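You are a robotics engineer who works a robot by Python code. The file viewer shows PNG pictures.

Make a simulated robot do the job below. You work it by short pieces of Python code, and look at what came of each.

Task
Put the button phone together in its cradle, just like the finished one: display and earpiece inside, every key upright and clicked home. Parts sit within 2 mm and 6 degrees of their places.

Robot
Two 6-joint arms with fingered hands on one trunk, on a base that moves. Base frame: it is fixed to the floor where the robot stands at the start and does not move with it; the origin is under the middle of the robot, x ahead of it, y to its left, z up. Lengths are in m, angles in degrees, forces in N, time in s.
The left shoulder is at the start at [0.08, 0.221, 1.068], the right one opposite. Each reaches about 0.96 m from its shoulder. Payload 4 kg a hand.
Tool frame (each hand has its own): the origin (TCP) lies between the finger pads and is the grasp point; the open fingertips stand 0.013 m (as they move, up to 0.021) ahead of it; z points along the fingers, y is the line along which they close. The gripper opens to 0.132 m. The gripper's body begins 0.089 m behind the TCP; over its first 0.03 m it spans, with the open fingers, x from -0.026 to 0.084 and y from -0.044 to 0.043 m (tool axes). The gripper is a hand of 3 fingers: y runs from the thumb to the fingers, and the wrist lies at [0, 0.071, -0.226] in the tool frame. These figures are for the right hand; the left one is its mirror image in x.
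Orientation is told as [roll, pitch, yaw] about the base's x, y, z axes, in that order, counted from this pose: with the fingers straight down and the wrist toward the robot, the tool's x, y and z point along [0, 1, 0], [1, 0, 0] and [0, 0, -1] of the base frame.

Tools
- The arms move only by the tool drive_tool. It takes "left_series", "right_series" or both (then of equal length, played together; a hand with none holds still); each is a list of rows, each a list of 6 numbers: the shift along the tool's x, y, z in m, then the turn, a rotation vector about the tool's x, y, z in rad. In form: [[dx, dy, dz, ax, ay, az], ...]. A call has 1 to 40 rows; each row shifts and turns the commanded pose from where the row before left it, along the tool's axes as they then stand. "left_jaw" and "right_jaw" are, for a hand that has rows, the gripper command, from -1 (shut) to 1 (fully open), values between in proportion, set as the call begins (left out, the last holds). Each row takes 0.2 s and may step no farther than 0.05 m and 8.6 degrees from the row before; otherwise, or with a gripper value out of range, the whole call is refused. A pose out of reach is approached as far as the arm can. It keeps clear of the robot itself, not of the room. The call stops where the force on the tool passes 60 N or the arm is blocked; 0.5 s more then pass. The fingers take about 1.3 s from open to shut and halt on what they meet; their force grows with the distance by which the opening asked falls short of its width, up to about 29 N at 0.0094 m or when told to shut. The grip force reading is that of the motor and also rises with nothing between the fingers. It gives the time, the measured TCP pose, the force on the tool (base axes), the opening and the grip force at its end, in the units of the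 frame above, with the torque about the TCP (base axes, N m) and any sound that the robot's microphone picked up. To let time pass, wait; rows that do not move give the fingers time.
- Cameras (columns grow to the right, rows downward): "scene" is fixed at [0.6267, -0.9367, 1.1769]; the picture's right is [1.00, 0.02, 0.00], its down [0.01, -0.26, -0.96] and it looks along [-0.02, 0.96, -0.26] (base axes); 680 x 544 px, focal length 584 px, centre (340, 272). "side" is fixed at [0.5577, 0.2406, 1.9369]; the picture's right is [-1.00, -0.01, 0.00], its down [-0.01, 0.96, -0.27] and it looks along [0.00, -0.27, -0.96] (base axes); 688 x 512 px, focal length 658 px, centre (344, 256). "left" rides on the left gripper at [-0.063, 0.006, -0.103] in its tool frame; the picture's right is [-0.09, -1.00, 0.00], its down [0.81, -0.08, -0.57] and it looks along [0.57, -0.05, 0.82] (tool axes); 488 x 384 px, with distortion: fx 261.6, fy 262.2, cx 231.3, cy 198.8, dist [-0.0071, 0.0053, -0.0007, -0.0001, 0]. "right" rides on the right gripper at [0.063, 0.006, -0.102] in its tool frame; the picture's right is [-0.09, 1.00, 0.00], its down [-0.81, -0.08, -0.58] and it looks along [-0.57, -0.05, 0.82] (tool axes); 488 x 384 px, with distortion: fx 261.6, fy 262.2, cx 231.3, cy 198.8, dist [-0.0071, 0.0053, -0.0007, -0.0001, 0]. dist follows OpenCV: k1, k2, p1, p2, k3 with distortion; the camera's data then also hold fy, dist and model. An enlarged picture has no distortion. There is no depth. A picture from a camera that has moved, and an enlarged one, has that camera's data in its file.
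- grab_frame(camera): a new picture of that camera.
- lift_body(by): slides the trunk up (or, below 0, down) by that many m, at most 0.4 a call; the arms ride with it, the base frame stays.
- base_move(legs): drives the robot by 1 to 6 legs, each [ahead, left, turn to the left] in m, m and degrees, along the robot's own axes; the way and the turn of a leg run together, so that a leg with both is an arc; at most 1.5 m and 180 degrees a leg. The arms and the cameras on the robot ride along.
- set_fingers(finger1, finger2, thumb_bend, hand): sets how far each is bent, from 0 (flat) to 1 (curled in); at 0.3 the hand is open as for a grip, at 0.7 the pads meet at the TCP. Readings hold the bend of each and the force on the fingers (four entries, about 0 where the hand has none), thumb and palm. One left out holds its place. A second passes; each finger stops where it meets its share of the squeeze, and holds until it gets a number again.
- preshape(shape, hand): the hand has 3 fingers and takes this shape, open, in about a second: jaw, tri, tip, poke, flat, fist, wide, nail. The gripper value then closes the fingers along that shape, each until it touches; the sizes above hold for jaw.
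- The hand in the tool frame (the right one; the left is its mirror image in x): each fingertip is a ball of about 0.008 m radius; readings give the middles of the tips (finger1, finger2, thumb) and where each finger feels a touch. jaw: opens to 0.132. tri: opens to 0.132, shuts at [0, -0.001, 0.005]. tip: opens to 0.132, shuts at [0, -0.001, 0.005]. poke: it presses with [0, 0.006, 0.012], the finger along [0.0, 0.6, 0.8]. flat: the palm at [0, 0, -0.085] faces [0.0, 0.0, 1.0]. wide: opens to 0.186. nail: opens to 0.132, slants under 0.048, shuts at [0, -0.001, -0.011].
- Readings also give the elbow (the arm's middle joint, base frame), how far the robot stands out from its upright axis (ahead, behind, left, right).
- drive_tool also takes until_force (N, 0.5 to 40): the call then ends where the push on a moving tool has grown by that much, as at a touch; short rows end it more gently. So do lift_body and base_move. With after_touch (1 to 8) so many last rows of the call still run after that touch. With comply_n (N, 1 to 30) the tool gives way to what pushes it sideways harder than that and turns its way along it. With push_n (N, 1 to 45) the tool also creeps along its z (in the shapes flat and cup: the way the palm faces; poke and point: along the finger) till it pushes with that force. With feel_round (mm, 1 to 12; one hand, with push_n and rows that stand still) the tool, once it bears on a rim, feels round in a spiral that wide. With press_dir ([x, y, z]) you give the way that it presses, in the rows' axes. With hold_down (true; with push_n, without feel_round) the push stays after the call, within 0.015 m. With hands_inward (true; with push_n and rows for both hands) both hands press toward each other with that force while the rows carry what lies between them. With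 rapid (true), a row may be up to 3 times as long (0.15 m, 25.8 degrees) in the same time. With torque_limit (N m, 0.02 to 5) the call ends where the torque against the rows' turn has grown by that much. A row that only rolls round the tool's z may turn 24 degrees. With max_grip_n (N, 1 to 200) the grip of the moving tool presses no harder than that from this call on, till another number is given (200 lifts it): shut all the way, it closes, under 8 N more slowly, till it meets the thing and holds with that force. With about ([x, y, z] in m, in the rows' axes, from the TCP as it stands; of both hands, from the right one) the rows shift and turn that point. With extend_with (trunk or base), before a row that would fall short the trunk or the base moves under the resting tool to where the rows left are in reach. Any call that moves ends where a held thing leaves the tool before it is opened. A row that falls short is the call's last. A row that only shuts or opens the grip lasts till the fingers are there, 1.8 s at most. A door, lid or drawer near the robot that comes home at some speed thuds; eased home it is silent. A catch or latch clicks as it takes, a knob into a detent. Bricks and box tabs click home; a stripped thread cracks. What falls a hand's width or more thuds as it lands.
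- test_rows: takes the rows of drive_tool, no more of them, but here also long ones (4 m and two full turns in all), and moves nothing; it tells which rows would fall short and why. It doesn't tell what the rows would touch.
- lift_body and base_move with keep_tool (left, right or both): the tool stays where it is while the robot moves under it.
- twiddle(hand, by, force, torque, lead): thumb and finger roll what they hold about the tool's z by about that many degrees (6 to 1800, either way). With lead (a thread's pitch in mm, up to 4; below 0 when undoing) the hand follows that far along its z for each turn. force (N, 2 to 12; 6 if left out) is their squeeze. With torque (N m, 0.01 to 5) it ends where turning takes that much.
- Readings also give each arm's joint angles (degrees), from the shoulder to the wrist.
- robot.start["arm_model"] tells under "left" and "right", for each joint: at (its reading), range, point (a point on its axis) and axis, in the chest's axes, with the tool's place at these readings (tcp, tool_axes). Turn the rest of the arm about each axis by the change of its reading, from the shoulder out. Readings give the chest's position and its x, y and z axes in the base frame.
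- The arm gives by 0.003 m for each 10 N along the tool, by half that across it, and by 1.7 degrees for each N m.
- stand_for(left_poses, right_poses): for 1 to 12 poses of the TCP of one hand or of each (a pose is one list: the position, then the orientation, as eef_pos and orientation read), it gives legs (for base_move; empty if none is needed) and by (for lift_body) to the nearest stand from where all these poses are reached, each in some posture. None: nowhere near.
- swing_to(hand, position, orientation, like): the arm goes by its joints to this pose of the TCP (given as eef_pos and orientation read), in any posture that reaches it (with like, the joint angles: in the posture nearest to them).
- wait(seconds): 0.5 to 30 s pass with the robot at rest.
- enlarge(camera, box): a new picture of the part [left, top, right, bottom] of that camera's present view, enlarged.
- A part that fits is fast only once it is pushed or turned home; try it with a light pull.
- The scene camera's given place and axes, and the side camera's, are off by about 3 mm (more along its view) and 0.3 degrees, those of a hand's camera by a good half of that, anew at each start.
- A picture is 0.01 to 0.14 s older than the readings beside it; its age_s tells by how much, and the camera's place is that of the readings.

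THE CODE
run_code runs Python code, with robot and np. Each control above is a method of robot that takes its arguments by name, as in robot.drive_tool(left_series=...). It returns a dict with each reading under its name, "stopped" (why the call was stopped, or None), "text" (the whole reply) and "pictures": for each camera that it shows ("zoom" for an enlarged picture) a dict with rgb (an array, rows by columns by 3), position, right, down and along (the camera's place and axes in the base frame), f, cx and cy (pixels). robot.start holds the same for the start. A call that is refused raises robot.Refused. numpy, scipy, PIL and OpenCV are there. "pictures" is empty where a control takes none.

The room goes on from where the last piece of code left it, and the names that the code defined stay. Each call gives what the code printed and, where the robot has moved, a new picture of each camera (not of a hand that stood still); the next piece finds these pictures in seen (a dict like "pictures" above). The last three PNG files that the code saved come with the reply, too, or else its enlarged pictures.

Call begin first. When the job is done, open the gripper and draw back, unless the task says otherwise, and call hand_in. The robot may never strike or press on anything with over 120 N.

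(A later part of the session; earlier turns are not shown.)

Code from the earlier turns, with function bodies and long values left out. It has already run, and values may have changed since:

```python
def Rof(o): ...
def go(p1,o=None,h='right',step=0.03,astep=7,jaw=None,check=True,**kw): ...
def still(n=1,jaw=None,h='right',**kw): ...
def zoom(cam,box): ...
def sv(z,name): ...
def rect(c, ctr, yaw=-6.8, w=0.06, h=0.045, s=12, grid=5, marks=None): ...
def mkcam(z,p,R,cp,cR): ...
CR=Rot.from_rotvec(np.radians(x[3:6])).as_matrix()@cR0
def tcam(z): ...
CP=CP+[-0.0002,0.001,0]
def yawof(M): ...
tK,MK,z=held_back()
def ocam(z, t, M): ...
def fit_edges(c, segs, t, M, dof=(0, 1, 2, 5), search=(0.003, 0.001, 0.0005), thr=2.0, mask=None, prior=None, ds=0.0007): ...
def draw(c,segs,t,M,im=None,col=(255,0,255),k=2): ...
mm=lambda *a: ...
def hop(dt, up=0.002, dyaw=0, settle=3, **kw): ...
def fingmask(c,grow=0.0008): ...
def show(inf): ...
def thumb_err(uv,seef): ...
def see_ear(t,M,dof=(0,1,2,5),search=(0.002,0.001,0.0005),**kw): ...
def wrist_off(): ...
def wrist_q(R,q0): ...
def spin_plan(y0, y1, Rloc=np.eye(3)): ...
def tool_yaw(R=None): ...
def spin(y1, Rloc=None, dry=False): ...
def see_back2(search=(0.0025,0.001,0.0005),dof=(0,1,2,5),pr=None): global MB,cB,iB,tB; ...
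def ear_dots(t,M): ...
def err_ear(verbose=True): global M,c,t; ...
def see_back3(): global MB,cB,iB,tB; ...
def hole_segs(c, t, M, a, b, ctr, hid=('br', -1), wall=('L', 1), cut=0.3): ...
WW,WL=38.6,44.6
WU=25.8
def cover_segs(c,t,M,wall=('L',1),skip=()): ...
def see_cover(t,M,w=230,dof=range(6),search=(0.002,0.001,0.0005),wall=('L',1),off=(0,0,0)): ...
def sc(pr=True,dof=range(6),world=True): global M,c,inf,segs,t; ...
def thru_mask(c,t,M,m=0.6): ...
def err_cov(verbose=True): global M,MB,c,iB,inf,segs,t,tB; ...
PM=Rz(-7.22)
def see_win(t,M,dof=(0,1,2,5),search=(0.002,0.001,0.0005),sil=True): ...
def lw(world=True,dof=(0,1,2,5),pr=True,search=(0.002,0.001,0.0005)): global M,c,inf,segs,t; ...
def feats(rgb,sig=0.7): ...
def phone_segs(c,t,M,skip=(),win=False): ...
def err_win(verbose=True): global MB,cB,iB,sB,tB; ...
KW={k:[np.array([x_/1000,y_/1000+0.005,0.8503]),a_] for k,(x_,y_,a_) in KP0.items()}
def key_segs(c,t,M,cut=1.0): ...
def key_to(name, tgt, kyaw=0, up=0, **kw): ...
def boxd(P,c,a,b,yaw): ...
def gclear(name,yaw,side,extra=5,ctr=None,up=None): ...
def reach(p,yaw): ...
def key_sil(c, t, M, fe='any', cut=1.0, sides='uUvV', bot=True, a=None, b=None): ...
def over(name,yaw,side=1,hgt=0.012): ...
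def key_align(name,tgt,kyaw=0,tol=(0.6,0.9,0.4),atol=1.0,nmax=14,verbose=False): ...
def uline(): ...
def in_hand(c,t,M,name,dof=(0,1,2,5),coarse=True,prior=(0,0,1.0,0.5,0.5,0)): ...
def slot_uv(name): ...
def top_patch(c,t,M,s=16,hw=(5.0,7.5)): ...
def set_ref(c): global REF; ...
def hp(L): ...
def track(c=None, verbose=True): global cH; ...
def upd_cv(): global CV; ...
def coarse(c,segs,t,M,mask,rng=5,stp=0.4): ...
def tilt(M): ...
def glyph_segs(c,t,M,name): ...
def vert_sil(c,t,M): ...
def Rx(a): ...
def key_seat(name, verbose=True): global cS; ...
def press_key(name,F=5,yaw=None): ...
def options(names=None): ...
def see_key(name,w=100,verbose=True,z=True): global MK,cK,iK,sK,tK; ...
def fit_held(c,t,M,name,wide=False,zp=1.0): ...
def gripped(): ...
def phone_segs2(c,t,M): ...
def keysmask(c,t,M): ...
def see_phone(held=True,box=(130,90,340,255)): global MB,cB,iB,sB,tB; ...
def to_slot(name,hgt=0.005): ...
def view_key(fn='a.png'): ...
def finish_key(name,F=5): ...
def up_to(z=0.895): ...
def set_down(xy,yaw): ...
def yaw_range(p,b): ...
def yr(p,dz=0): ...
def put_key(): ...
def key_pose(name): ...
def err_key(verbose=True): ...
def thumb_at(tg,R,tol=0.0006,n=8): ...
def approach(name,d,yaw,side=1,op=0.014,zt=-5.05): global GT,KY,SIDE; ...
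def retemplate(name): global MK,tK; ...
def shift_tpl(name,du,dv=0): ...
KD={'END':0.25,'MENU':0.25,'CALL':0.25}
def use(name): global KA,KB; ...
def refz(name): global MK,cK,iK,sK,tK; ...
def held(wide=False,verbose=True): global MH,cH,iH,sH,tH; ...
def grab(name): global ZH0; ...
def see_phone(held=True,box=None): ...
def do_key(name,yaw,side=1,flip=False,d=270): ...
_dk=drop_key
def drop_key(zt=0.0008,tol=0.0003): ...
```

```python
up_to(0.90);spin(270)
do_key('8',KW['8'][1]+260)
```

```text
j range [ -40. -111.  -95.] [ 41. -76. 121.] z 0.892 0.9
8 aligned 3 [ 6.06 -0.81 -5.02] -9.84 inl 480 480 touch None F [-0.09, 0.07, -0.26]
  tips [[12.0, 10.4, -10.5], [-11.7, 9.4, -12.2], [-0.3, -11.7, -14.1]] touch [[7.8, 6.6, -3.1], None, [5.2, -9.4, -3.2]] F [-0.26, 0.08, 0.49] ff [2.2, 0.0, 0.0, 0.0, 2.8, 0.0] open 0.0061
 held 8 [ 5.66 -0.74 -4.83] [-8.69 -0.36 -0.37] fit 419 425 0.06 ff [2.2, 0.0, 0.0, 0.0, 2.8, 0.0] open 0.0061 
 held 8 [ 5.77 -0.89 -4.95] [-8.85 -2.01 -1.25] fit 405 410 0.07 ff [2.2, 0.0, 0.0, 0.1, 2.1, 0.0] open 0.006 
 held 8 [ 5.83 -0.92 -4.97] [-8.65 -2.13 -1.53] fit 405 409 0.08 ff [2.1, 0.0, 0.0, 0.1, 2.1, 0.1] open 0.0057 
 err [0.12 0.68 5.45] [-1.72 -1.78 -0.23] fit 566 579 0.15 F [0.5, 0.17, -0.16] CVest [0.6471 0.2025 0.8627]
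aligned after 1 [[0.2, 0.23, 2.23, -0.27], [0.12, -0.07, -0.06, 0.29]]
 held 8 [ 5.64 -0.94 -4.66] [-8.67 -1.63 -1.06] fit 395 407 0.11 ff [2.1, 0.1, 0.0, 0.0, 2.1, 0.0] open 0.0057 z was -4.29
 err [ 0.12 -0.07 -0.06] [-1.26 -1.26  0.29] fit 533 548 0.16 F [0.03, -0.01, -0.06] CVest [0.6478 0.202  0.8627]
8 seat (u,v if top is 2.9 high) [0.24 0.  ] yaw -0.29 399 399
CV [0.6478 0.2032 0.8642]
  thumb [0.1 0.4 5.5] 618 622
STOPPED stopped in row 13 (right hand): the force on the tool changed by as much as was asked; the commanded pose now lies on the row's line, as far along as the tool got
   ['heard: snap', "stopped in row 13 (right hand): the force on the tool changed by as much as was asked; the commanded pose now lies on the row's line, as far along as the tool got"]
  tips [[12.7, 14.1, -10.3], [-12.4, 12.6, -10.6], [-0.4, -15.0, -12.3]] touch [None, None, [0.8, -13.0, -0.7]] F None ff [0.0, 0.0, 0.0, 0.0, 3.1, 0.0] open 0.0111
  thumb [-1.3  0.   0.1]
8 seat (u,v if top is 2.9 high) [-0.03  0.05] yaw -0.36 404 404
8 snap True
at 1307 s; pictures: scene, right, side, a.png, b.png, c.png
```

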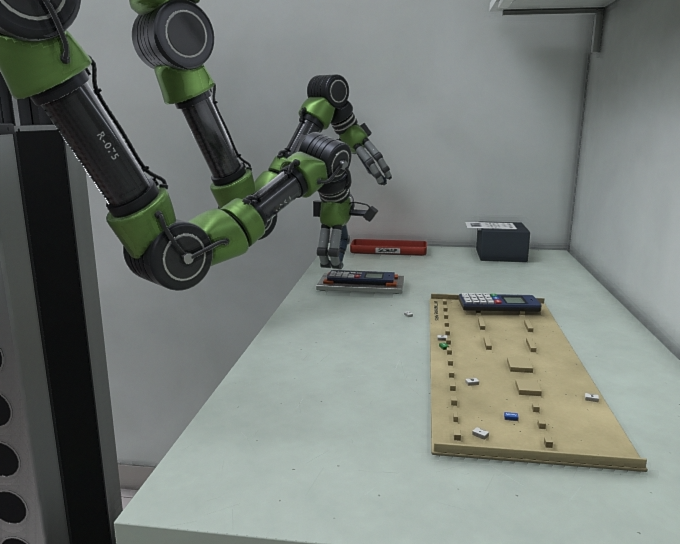

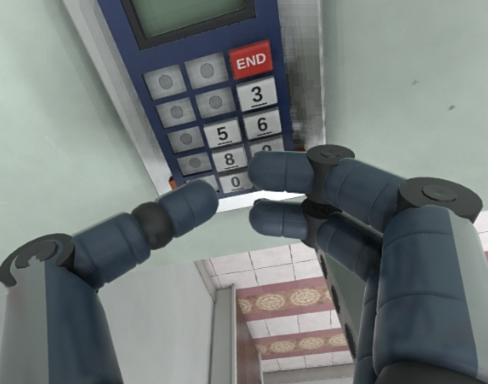

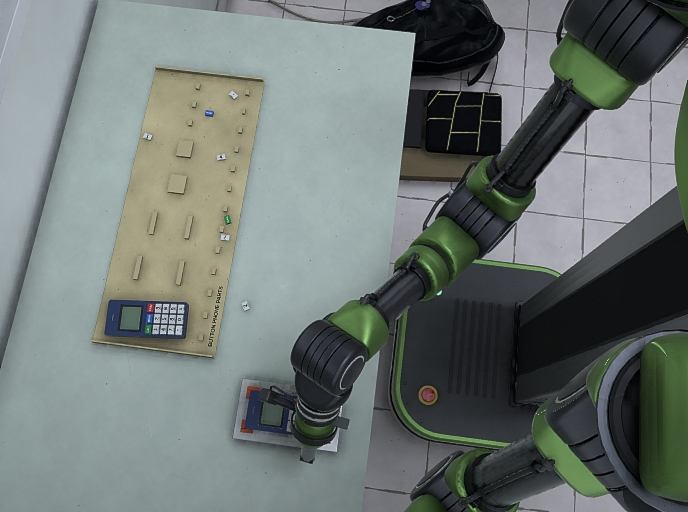

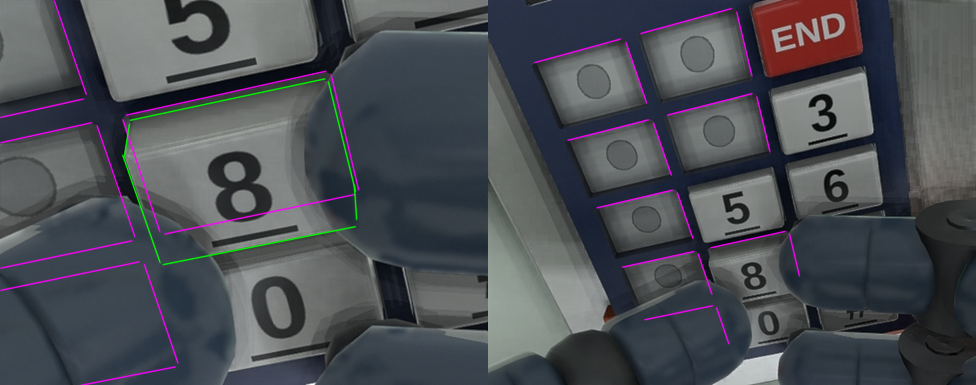

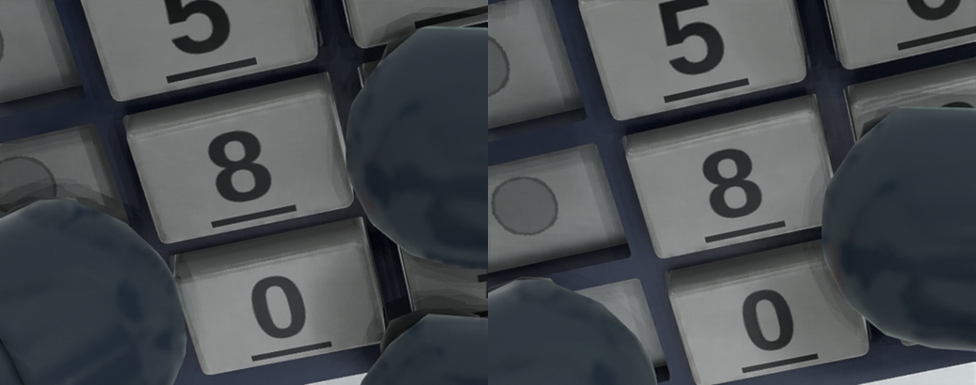

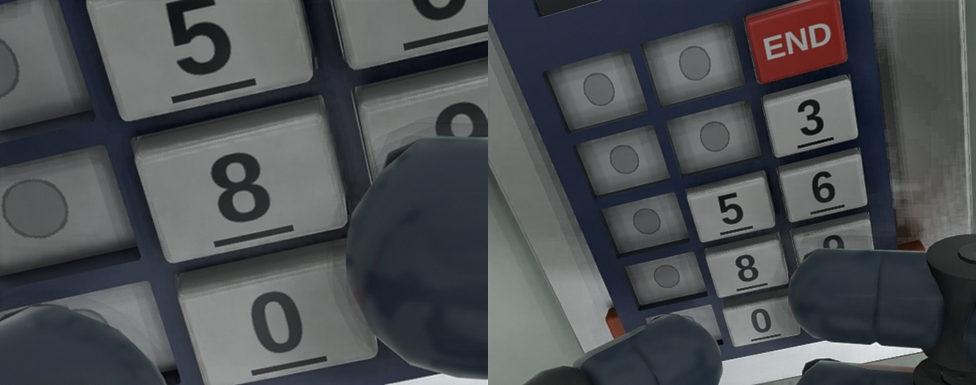

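```python
def upd_cv(): pass
CV=np.array([0.6480,0.2029,0.8635])
do_key('2',KW['2'][1]+260);options(['4','MENU'])
```

```text
2 aligned 6 [ 5.87 -1.   -4.79] -10.21 inl 479 479 touch None F [0.09, -0.21, 0.76]
  tips [[12.2, 12.1, -9.7], [-12.0, 9.3, -11.3], [0.6, -9.9, -11.6]] touch [[6.5, 6.6, -3.1], None, [5.2, -8.2, -2.1]] F [-0.12, 0.3, 0.26] ff [3.0, 0.0, 0.1, 0.0, 3.4, 0.1] open 0.0044
 held 2 [ 5.81 -0.22 -4.65] [-13.55  -1.     0.34] fit 361 361 0.15 ff [3.0, 0.0, 0.1, 0.0, 3.4, 0.1] open 0.0044 
 held 2 [ 5.95 -0.23 -4.94] [-13.78  -2.81   0.13] fit 359 361 0.13 ff [2.9, 0.0, 0.1, 0.1, 2.9, 0.0] open 0.0044 z was -4.96
 held 2 [ 5.99 -0.22 -4.94] [-13.18  -3.83  -0.03] fit 360 362 0.11 ff [2.8, 0.0, 0.0, 0.0, 2.8, 0.0] open 0.0044 z was -4.98
 err [ 0.65 -0.42  8.31] [-1.03 -3.28 -0.78] fit 292 292 0.1 F [-0.31, -0.28, 0.1] CVest [0.6483 0.203  0.8633]
aligned after 7 [[0.45, 0.14, 1.2, -0.3], [0.55, -0.32, 1.39, -0.33], [-0.05, 0.06, 1.13, 0.23]]
 held 2 [ 5.89 -0.73 -4.75] [-13.14  -4.69  -1.66] fit 343 343 0.09 ff [2.6, 0.1, 0.0, 0.1, 2.7, 0.0] open 0.0041 
 err [-0.05  0.06  1.13] [-2.99 -3.82  0.22] fit 293 293 0.11 F [0.22, 0.13, -0.08] CVest [0.6474 0.2021 0.8633]
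2 seat (u,v if top is 2.9 high) [-0.12  0.07] yaw -0.72 357 372
  thumb [0.8 0.3 5.3] 493 493
STOPPED stopped in row 13 (right hand): the force on the tool changed by as much as was asked; the commanded pose now lies on the row's line, as far along as the tool got
   ['heard: snap', "stopped in row 13 (right hand): the force on the tool changed by as much as was asked; the commanded pose now lies on the row's line, as far along as the tool got"]
  tips [[12.6, 14.9, -9.9], [-11.8, 14.1, -11.0], [-0.3, -14.6, -12.7]] touch [None, None, [0.6, -13.2, -2.5]] F None ff [0.0, 0.0, 0.0, 0.0, 1.6, 0.0] open 0.012
  thumb [ 0.2  1.9 -0.1]
2 seat (u,v if top is 2.9 high) [-0.01  0.03] yaw -0.54 354 372
2 snap True
MENU [ 808. -333.] 82
     S173 1 247B 18.5 f | 254B 17.3 f | 262B 16.2 f
     S173 -1 277B -0.5 free(837, -350) | 269B 1.4 free(837, -350) | 262B 3.4 free
     S353 1 67A 2.8 free | 74A 2.3 free | 82A 3.5 free
     S353 -1 97A 20.3 f | 89A 18.5 f | 82A 16.3 f
     L83 -1 182B 5.2 th | 177B 5.1 th
4 [ 782. -245.] -79
     L263 1 186B -5.7 free(759, -223) | 191B -4.1 free(759, -223)
     L263 -1 201B 3.8 f | 196B 5.0 free | 191B 2.9 free
     S173 1 86A 9.8 f | 93A 7.6 f | 101A 5.5 f
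     S173 -1 116A 3.1 free | 108A -0.2 free(759, -223) | 101A -3.3 free(759, -223)
     S353 1 266B -1.0 free(754, -261) | 273B 0.5 free(754, -261)
at 1354 s; pictures: scene, right, side, a.png, b.png, c.png
```

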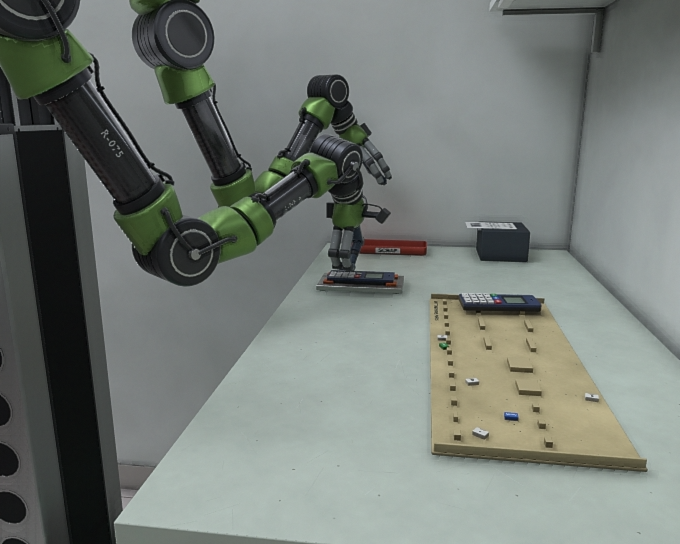

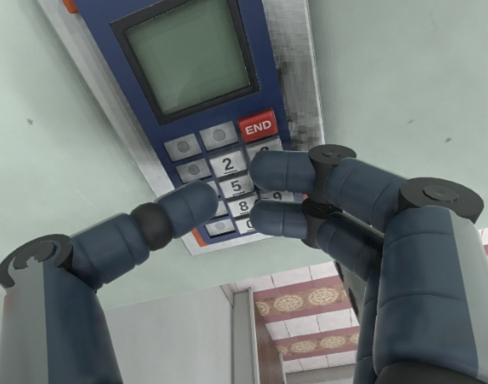

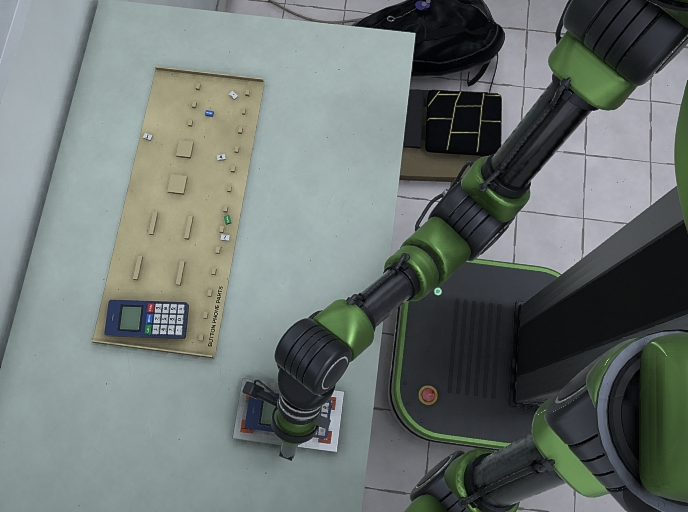

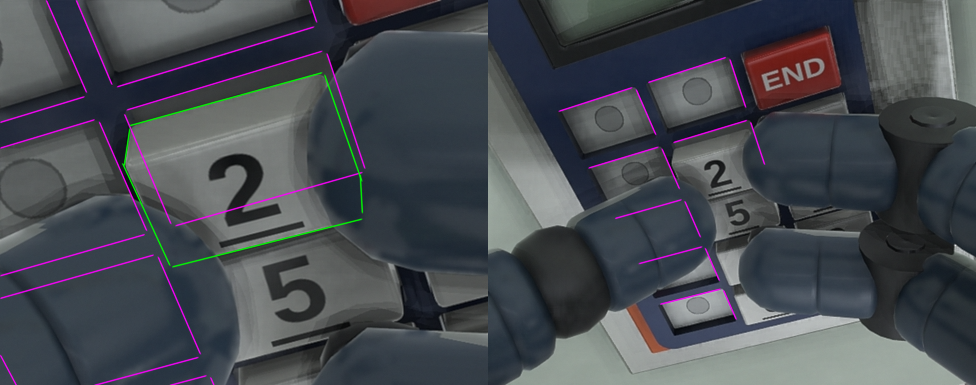

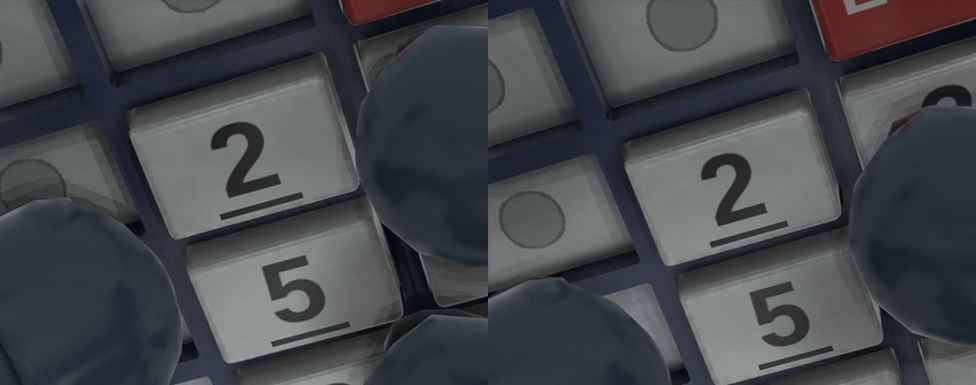

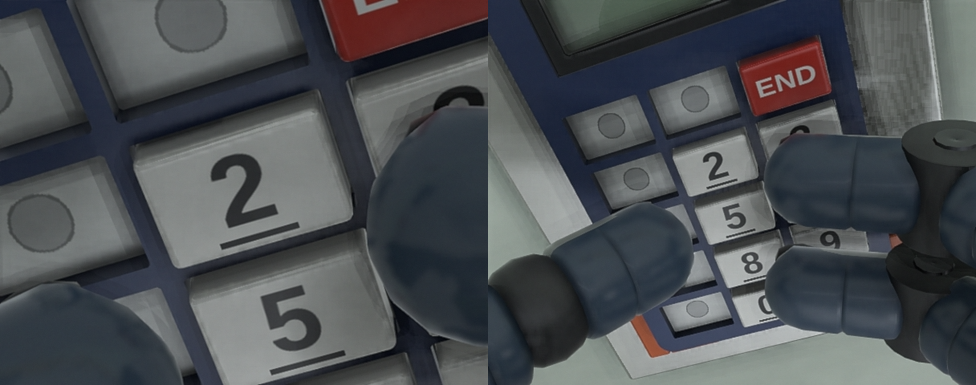

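```python
do_key('4',197,side=-1)
```

```text
glyph points 152 dz -0.42
4 aligned 3 [-6.56 -0.59 -4.99] 6.09 inl 462 462 touch None F [0.2, -0.08, 0.05]
  tips [[12.0, 8.9, -12.0], [-11.9, 11.8, -10.0], [-0.4, -10.3, -11.8]] touch [None, [-7.5, 6.1, -3.1], [-4.6, -8.8, -1.4]] F [0.02, 0.08, 0.48] ff [0.0, 2.4, 0.0, 0.0, 2.4, 0.0] open 0.0055
 held 4 [-6.7  -1.08 -4.72] [ 8.38 -0.25 -0.21] fit 231 231 0.08 ff [0.0, 2.4, 0.0, 0.0, 2.4, 0.0] open 0.0055 
 held 4 [-6.6  -1.06 -4.74] [ 8.37 -0.5   0.48] fit 225 225 0.07 ff [0.1, 2.1, 0.1, 0.0, 2.1, 0.0] open 0.0053 
 held 4 [-6.58 -1.36 -4.64] [ 8.07 -0.45 -0.66] fit 186 186 0.09 ff [0.0, 2.5, 0.0, 0.0, 2.7, 0.0] open 0.0052 z was -4.57
 err [0.94 2.18 2.34] [-0.59 -0.54  0.32] fit 85 93 0.14 F [0.43, 0.1, -0.09] CVest [0.6492 0.2017 0.8632]
aligned after 7 [[0.36, 0.03, 0.57, 0.16], [-0.17, 0.49, 1.25, -0.14], [-0.23, -0.16, 0.44, 0.12]]
 held 4 [-6.61 -1.42 -4.64] [ 8.09  0.06 -0.83] fit 179 179 0.11 ff [0.1, 2.7, 0.1, 0.1, 2.7, 0.0] open 0.0052 z was -4.59
 err [-0.23 -0.16  0.44] [-1.06  0.11  0.11] fit 95 99 0.09 F [0.1, 0.01, -0.44] CVest [0.6473 0.2019 0.8631]
4 seat (u,v if top is 2.9 high) [-0.08  0.23] yaw -0.87 357 368
  thumb [-1.6  0.6  3.2] 352 352
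  thumb [-0.2 -0.4  3.5] 396 396
STOPPED stopped in row 13 (right hand): the force on the tool changed by as much as was asked; the commanded pose now lies on the row's line, as far along as the tool got
   ['heard: snap', "stopped in row 13 (right hand): the force on the tool changed by as much as was asked; the commanded pose now lies on the row's line, as far along as the tool got"]
  tips [[12.0, 13.3, -11.2], [-12.1, 13.5, -10.7], [-0.4, -14.7, -11.5]] touch [None, None, [-3.0, -13.2, -0.9]] F None ff [0.0, 0.0, 0.0, 0.0, 3.3, 0.0] open 0.0113
  thumb [ 0.   0.4 -0. ]
4 seat (u,v if top is 2.9 high) [0.02 0.13] yaw -0.88 347 373
4 snap True
at 1399 s; pictures: scene, right, side, a.png, b.png, c.png
```

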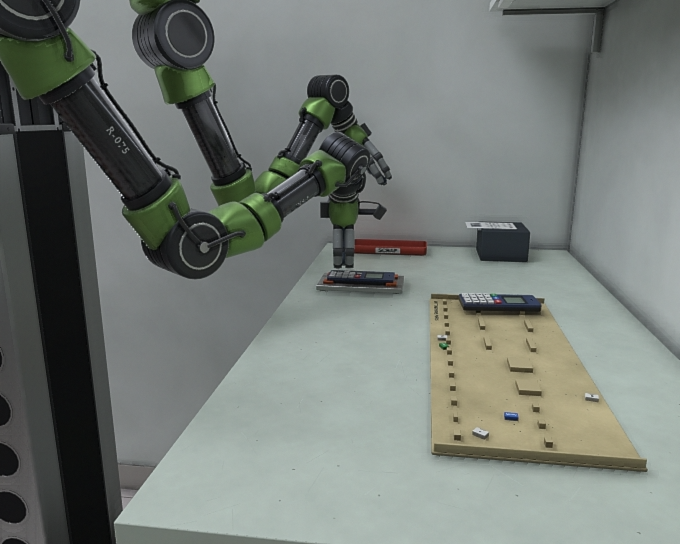

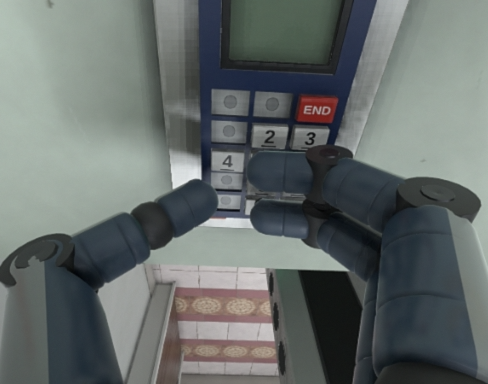

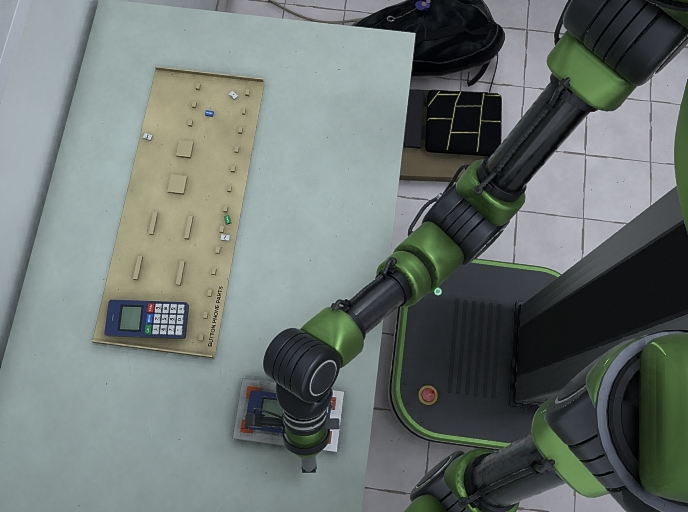

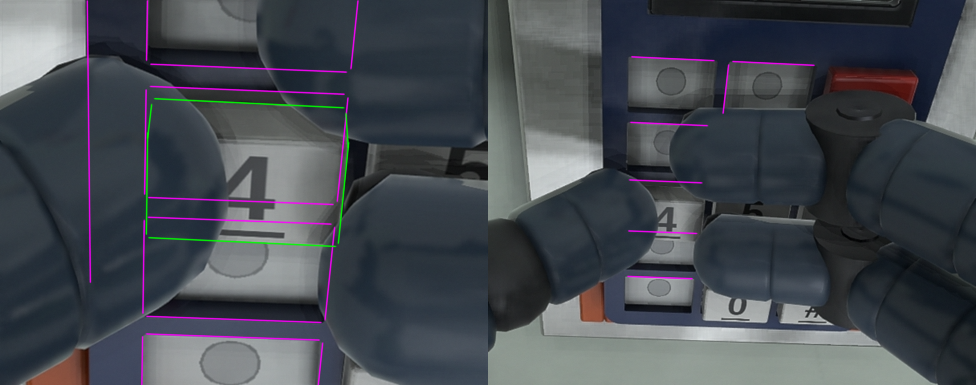

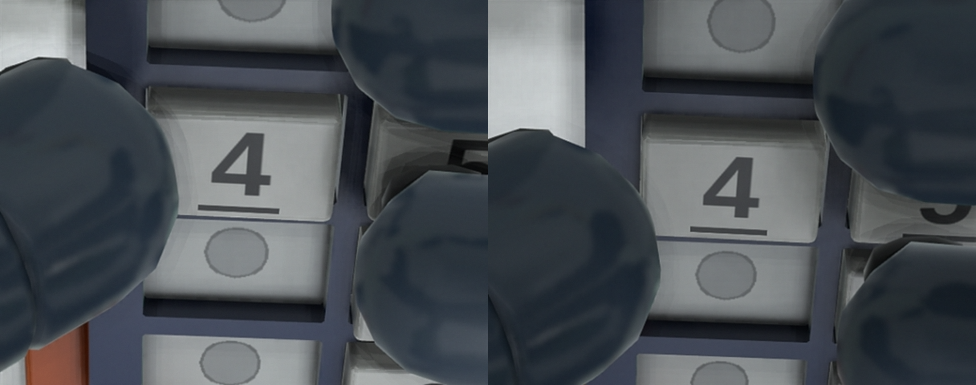

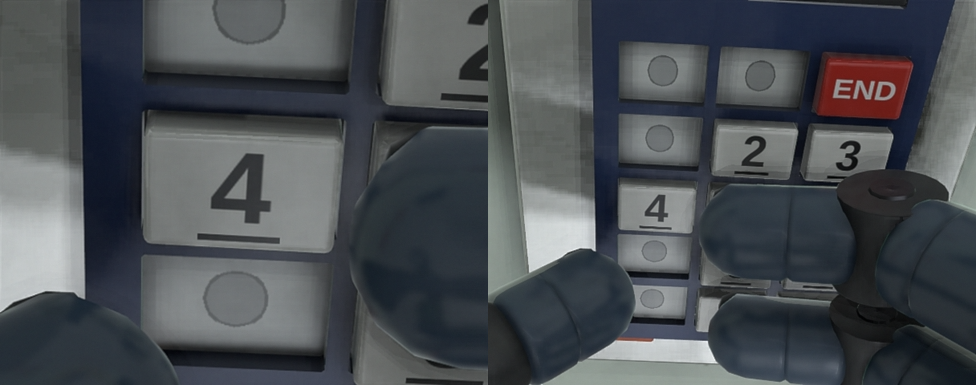

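```python
up_to(0.89);R=Rof([0,0,258]);go(CV+PM@mm(-25,0,32),R);still(2)
see_phone(held=False);print(show(iB)['n'],iB['inl'],iB['med']);t0_,M0_=tB.copy(),MB.copy()
c=tcam(zoom('right',[130,40,340,205]));oc=ocam(c,tB,MB) if False else None
print(WW,WL,WU)
def meas(c,segs,srch=0.001):
    out=[]
    for s in segs:
        t,M,i_=fit_edges(c,[s],t0_,M0_,dof=(0,) if abs(s[2][0])>0.5 else (1,),search=(srch,0.0004),mask=fingmask(c,0.0015),thr=4);d=M0_.T@(t-t0_)*1000
        out.append((d.round(2).tolist(),i_['inl'],i_['n'],i_['med']))
    return out
im=rect(mkcam(zoom('right',[130,20,340,185]),-M0_.T@t0_,M0_.T,CP,CR),mm(22,0,0),yaw=0,w=0.07,h=0.07,s=12);sv(im,'a.png')
```

```text
647 641 0.12
38.6 44.6 25.8
at 1402 s; pictures: scene, right, side, a.png
```

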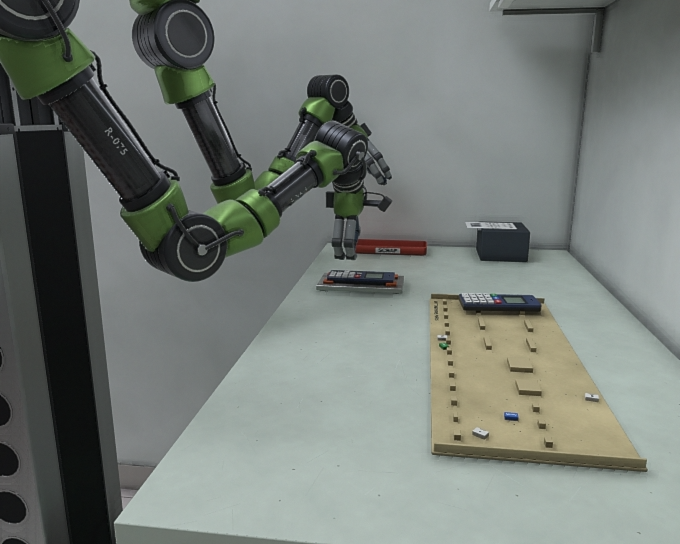

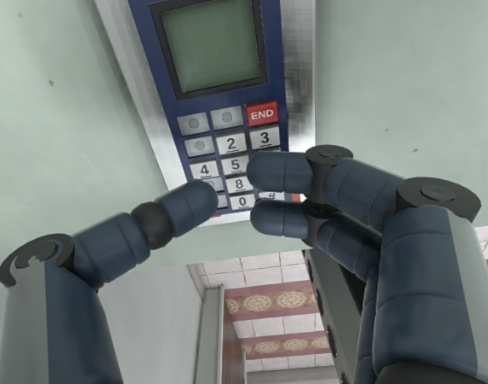

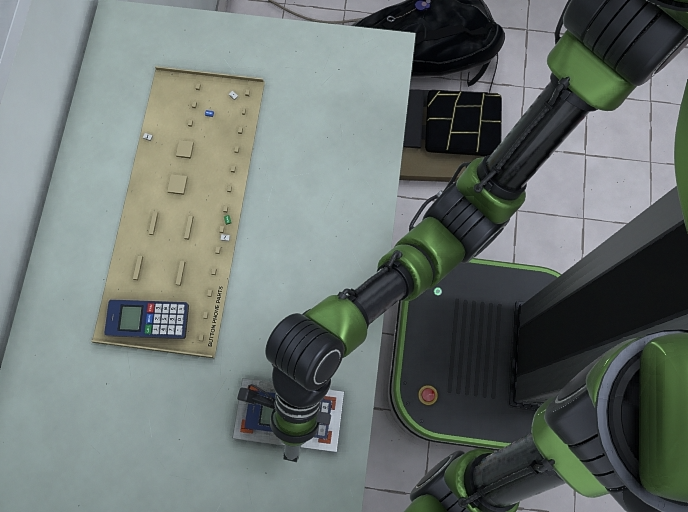

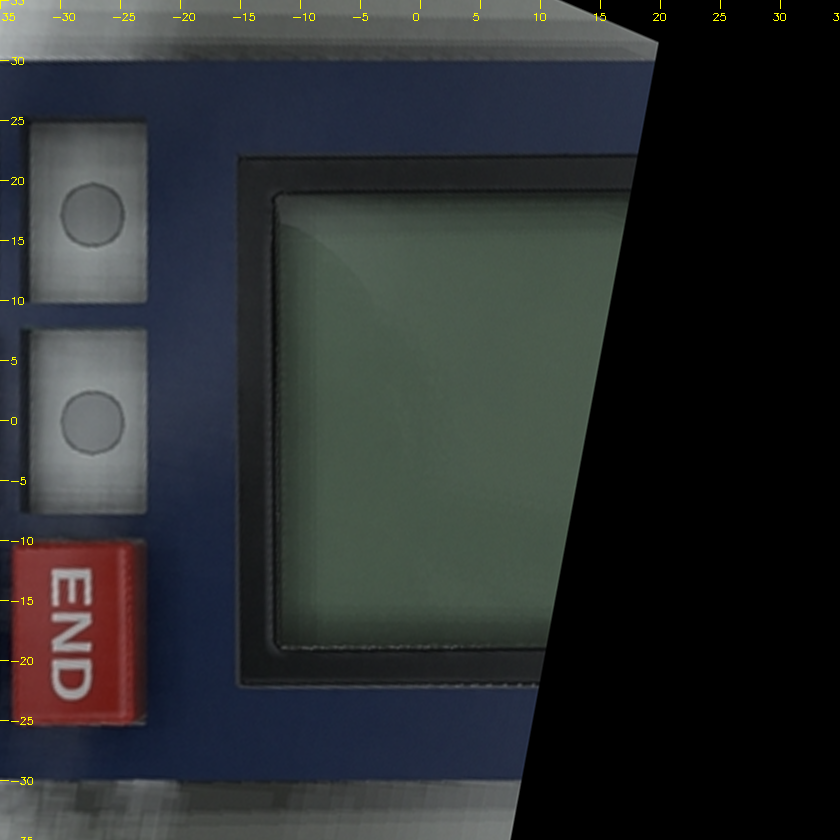

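```python
LM=[(mm(6.8,-20,0),mm(6.8,20,0),[-1,0,0],'br',-1),(mm(8,22.1,0),mm(30,22.1,0),[0,1,0],'br',-1),(mm(8,-22.1,0),mm(30,-22.1,0),[0,-1,0],'br',-1),
    (mm(-58,30,0),mm(30,30,0),[0,1,0],'br',1),(mm(-58,-30,0),mm(30,-30,0),[0,-1,0],'br',1)]
ms=meas(c,LM);print(ms,(M0_.T@(CP-t0_)*1000).round(1))
LM=[(a+mm(*m[0]),b+mm(*m[0]),n,fe,sg) for (a,b,n,fe,sg),m in zip(LM,ms)]
_ps2=phone_segs2
def phone_segs2(c,t,M):
    o=M.T@(c['position']-t)*1000
    return _ps2(c,t,M)+LM[:3]+([LM[3]] if o[1]<29 else [])+([LM[4]] if o[1]>-29 else [])
see_phone(held=False);print(iB['n'],iB['inl'],iB['med'],(M0_.T@(tB-t0_)*1000).round(2),yawof(M0_.T@MB))
use('MENU');up_to(0.89);over('MENU',181,side=-1,hgt=0.014)
try:see_key('MENU')
except AssertionError as e:print(e)
sv(draw(cK,sK,tK,MK,k=1),'a.png');refz('*')
```

```text
[([-0.18, -0.0, 0.0], 54, 54, 0.21), ([0.0, 0.15, 0.0], 29, 29, 0.11), ([-0.0, -0.36, 0.0], 22, 22, 0.06), ([-0.0, -0.16, -0.0], 90, 90, 0.25), ([-0.0, 0.04, -0.0], 62, 70, 0.51)] [ 36.  -10.5 131.1]
846 825 0.14 [-0.03  0.02 -0.06] 0.011627647277669965
MENU tool [-3.97 -2.33  9.39] yaw -169.45 {'n': 177, 'N': 177, 'med': 0.09, 'inl': 177, 'per': {0: (-0.01, 60), 1: (-0.0, 60), 2: (0.02, 35), 3: (0.0, 22)}, 'dz': 1.82}
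ref * [31.46 40.01 10.33] 194 194 0.92
at 1408 s; pictures: scene, right, side, a.png
```

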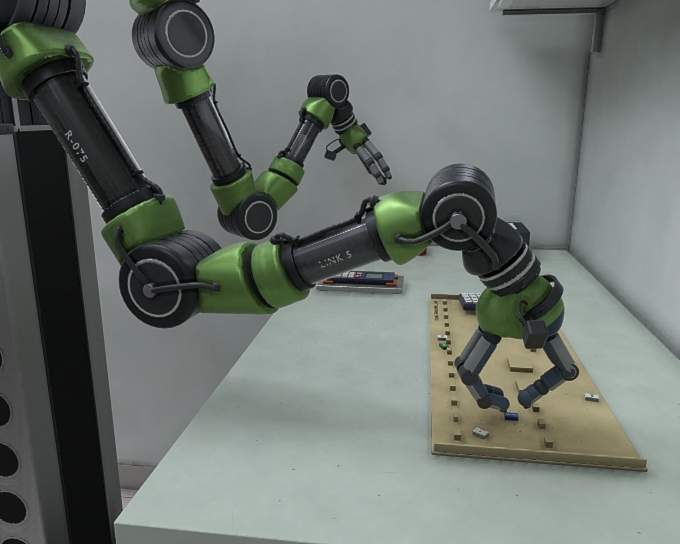

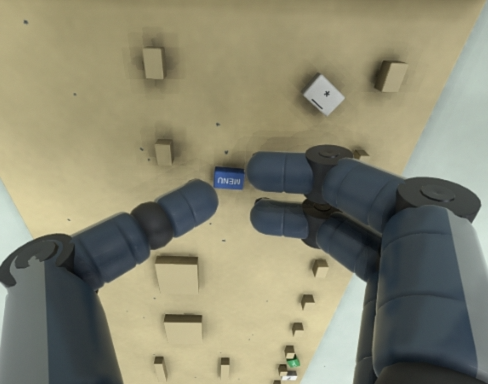

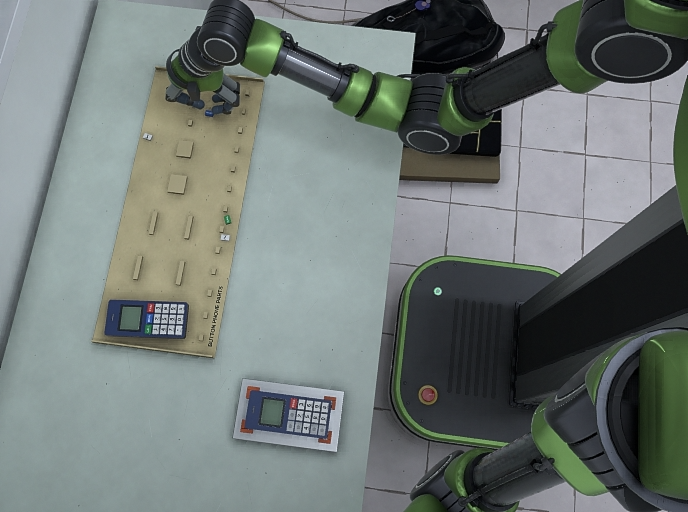

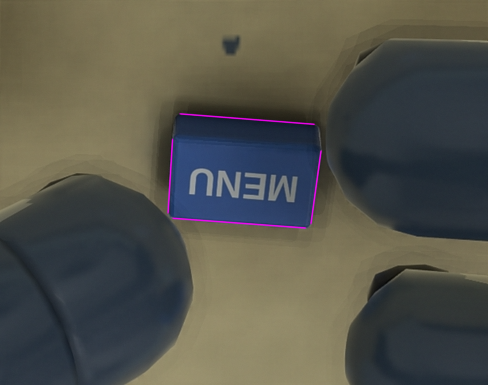

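```python
KD['MENU']=0.15;use('MENU')
if approach('MENU',90,KW['MENU'][1]+100,side=-1):
    refz('*');grab('MENU');up_to();spin(130);held();set_down((0.725,0.025),122);shift_tpl('MENU',-0.13)
```

```text
glyph points 271 dz -0.48
MENU aligned 1 [-6.09 -1.15 -5.06] -169.96 inl 697 697 touch None F [-0.11, -0.23, 0.13]
ref * [30.33 40.93 -5.24] 167 194 -0.66
  tips [[12.6, 8.8, -12.5], [-12.0, 11.3, -9.6], [0.0, -11.0, -12.7]] touch [None, [-6.8, 7.6, -2.8], [-6.3, -8.1, -2.4]] F [0.04, 0.04, 0.38] ff [0.1, 3.1, 0.0, 0.0, 3.5, 0.0] open 0.0051
 held MENU [-6.08 -0.58 -5.22] [-165.46    0.83    1.62] fit 397 399 0.09 ff [0.1, 3.1, 0.0, 0.0, 3.5, 0.0] open 0.0051 z was -5.62
 held MENU [-5.98 -0.52 -5.22] [-165.53    1.55    2.74] fit 396 401 0.09 ff [0.0, 2.9, 0.0, 0.1, 2.9, 0.0] open 0.0048 z was -5.58
j range [ -41. -111. -100.] [ 40. -76. 121.] z 0.892 0.9
 held MENU [-6.11 -1.18 -4.95] [-167.96    5.5    -1.43] fit 374 375 0.09 ff [0.0, 3.2, 0.1, 0.0, 3.2, 0.0] open 0.0047 
 held MENU [-5.97 -1.19 -5.21] [-168.26    4.8    -1.75] fit 373 375 0.07 ff [0.0, 3.2, 0.0, 0.0, 3.2, 0.0] open 0.0047 z was -5.25
  key top z 0.8454
 held MENU [-6.23 -1.19 -4.91] [-168.31    4.24   -1.71] fit 372 376 0.1 ff [0.0, 3.4, 0.0, 0.0, 4.0, 0.0] open 0.0047 
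MENU tool [-7.08 -2.05  7.82] yaw -168.6 {'n': 713, 'N': 713, 'med': 0.11, 'inl': 711, 'per': {0: (-0.02, 60), 1: (-0.02, 54), 2: (-0.0, 22), 3: (-0.02, 35)}, 'dz': 0.65}
MENU [array([0.7238, 0.0248, 0.8457]), 20.29613540250046]
at 1443 s; pictures: scene, right, side, a.png, b.png, c.png
```

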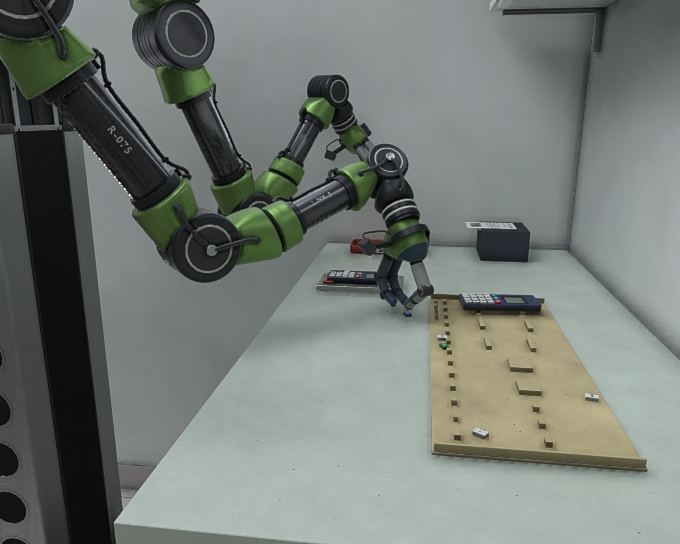

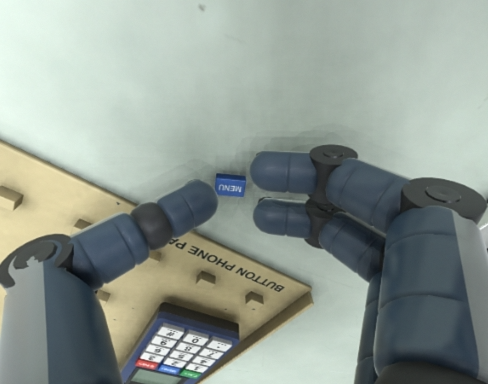

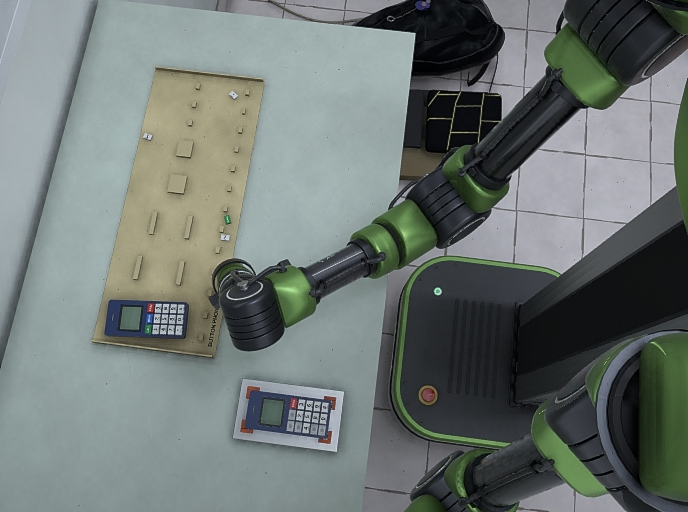

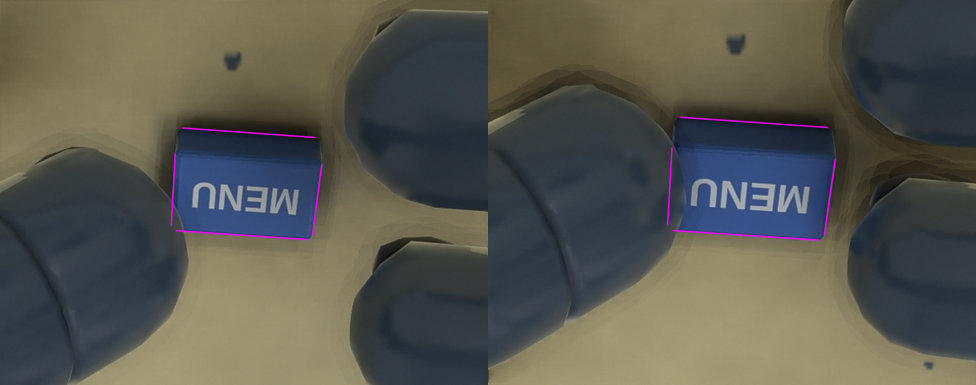

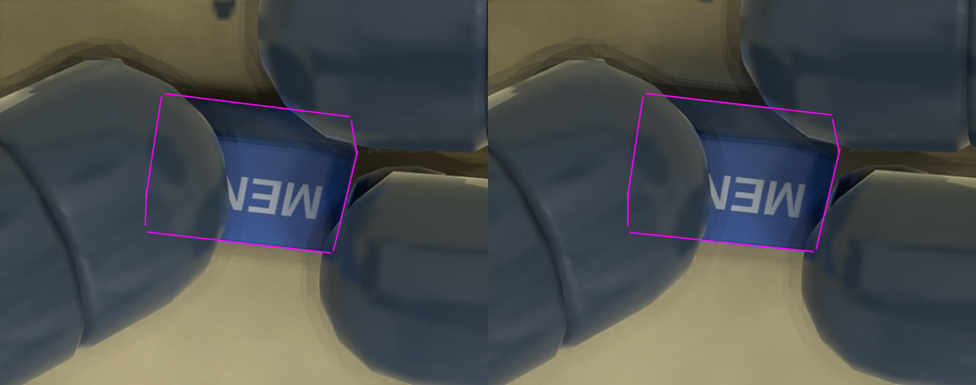

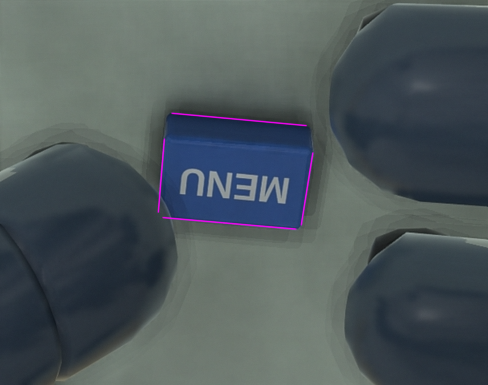

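```python
use('7')
if approach('7',90,169,side=1):
    grab('7');set_down((0.727,0.085),119);shift_tpl('7',-0.13)
```

```text
glyph points 131 dz 1.22
7 aligned 2 [ 6.35 -1.39 -5.27] 174.0 inl 450 450 touch None F [0.33, -0.05, 0.06]
  tips [[11.9, 12.0, -11.3], [-12.4, 8.2, -12.0], [0.0, -11.2, -13.2]] touch [[7.5, 7.0, -3.1], None, [5.0, -8.0, -2.8]] F [-0.15, -0.1, 0.53] ff [2.6, 0.0, 0.1, 0.0, 3.0, 0.1] open 0.0052
 held 7 [ 6.3  -0.46 -5.21] [168.31  -1.8    0.91] fit 368 368 0.06 ff [2.6, 0.0, 0.1, 0.0, 3.0, 0.1] open 0.0052 
 held 7 [ 6.41 -0.38 -5.33] [168.32  -3.19   1.73] fit 363 363 0.07 ff [2.3, 0.1, 0.0, 0.1, 2.2, 0.0] open 0.0051 
 held 7 [ 6.37 -0.77 -4.92] [168.14  -5.39  -3.22] fit 356 358 0.08 ff [2.2, 0.0, 0.1, 0.1, 2.2, 0.0] open 0.0039 z was -4.74
STOPPED stopped in row 5 (right hand): the force on the tool changed by as much as was asked; the commanded pose now lies on the row's line, as far along as the tool got
  key top z 0.8477
 held 7 [ 6.4  -0.31 -4.91] [168.51  -2.58  -1.53] fit 362 363 0.1 ff [2.1, 0.0, 0.0, 0.1, 2.3, 0.0] open 0.0038 z was -4.54
7 tool [ 6.01 -0.92  7.84] yaw 168.88 {'n': 456, 'N': 456, 'med': 0.07, 'inl': 456, 'per': {0: (-0.01, 61), 1: (0.01, 61), 2: (-0.01, 36), 3: (-0.0, 36)}, 'dz': 0.83}
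7 [array([0.726 , 0.0851, 0.8457]), 40.224142200902506]
at 1466 s; pictures: scene, right, side, a.png, b.png, c.png
```

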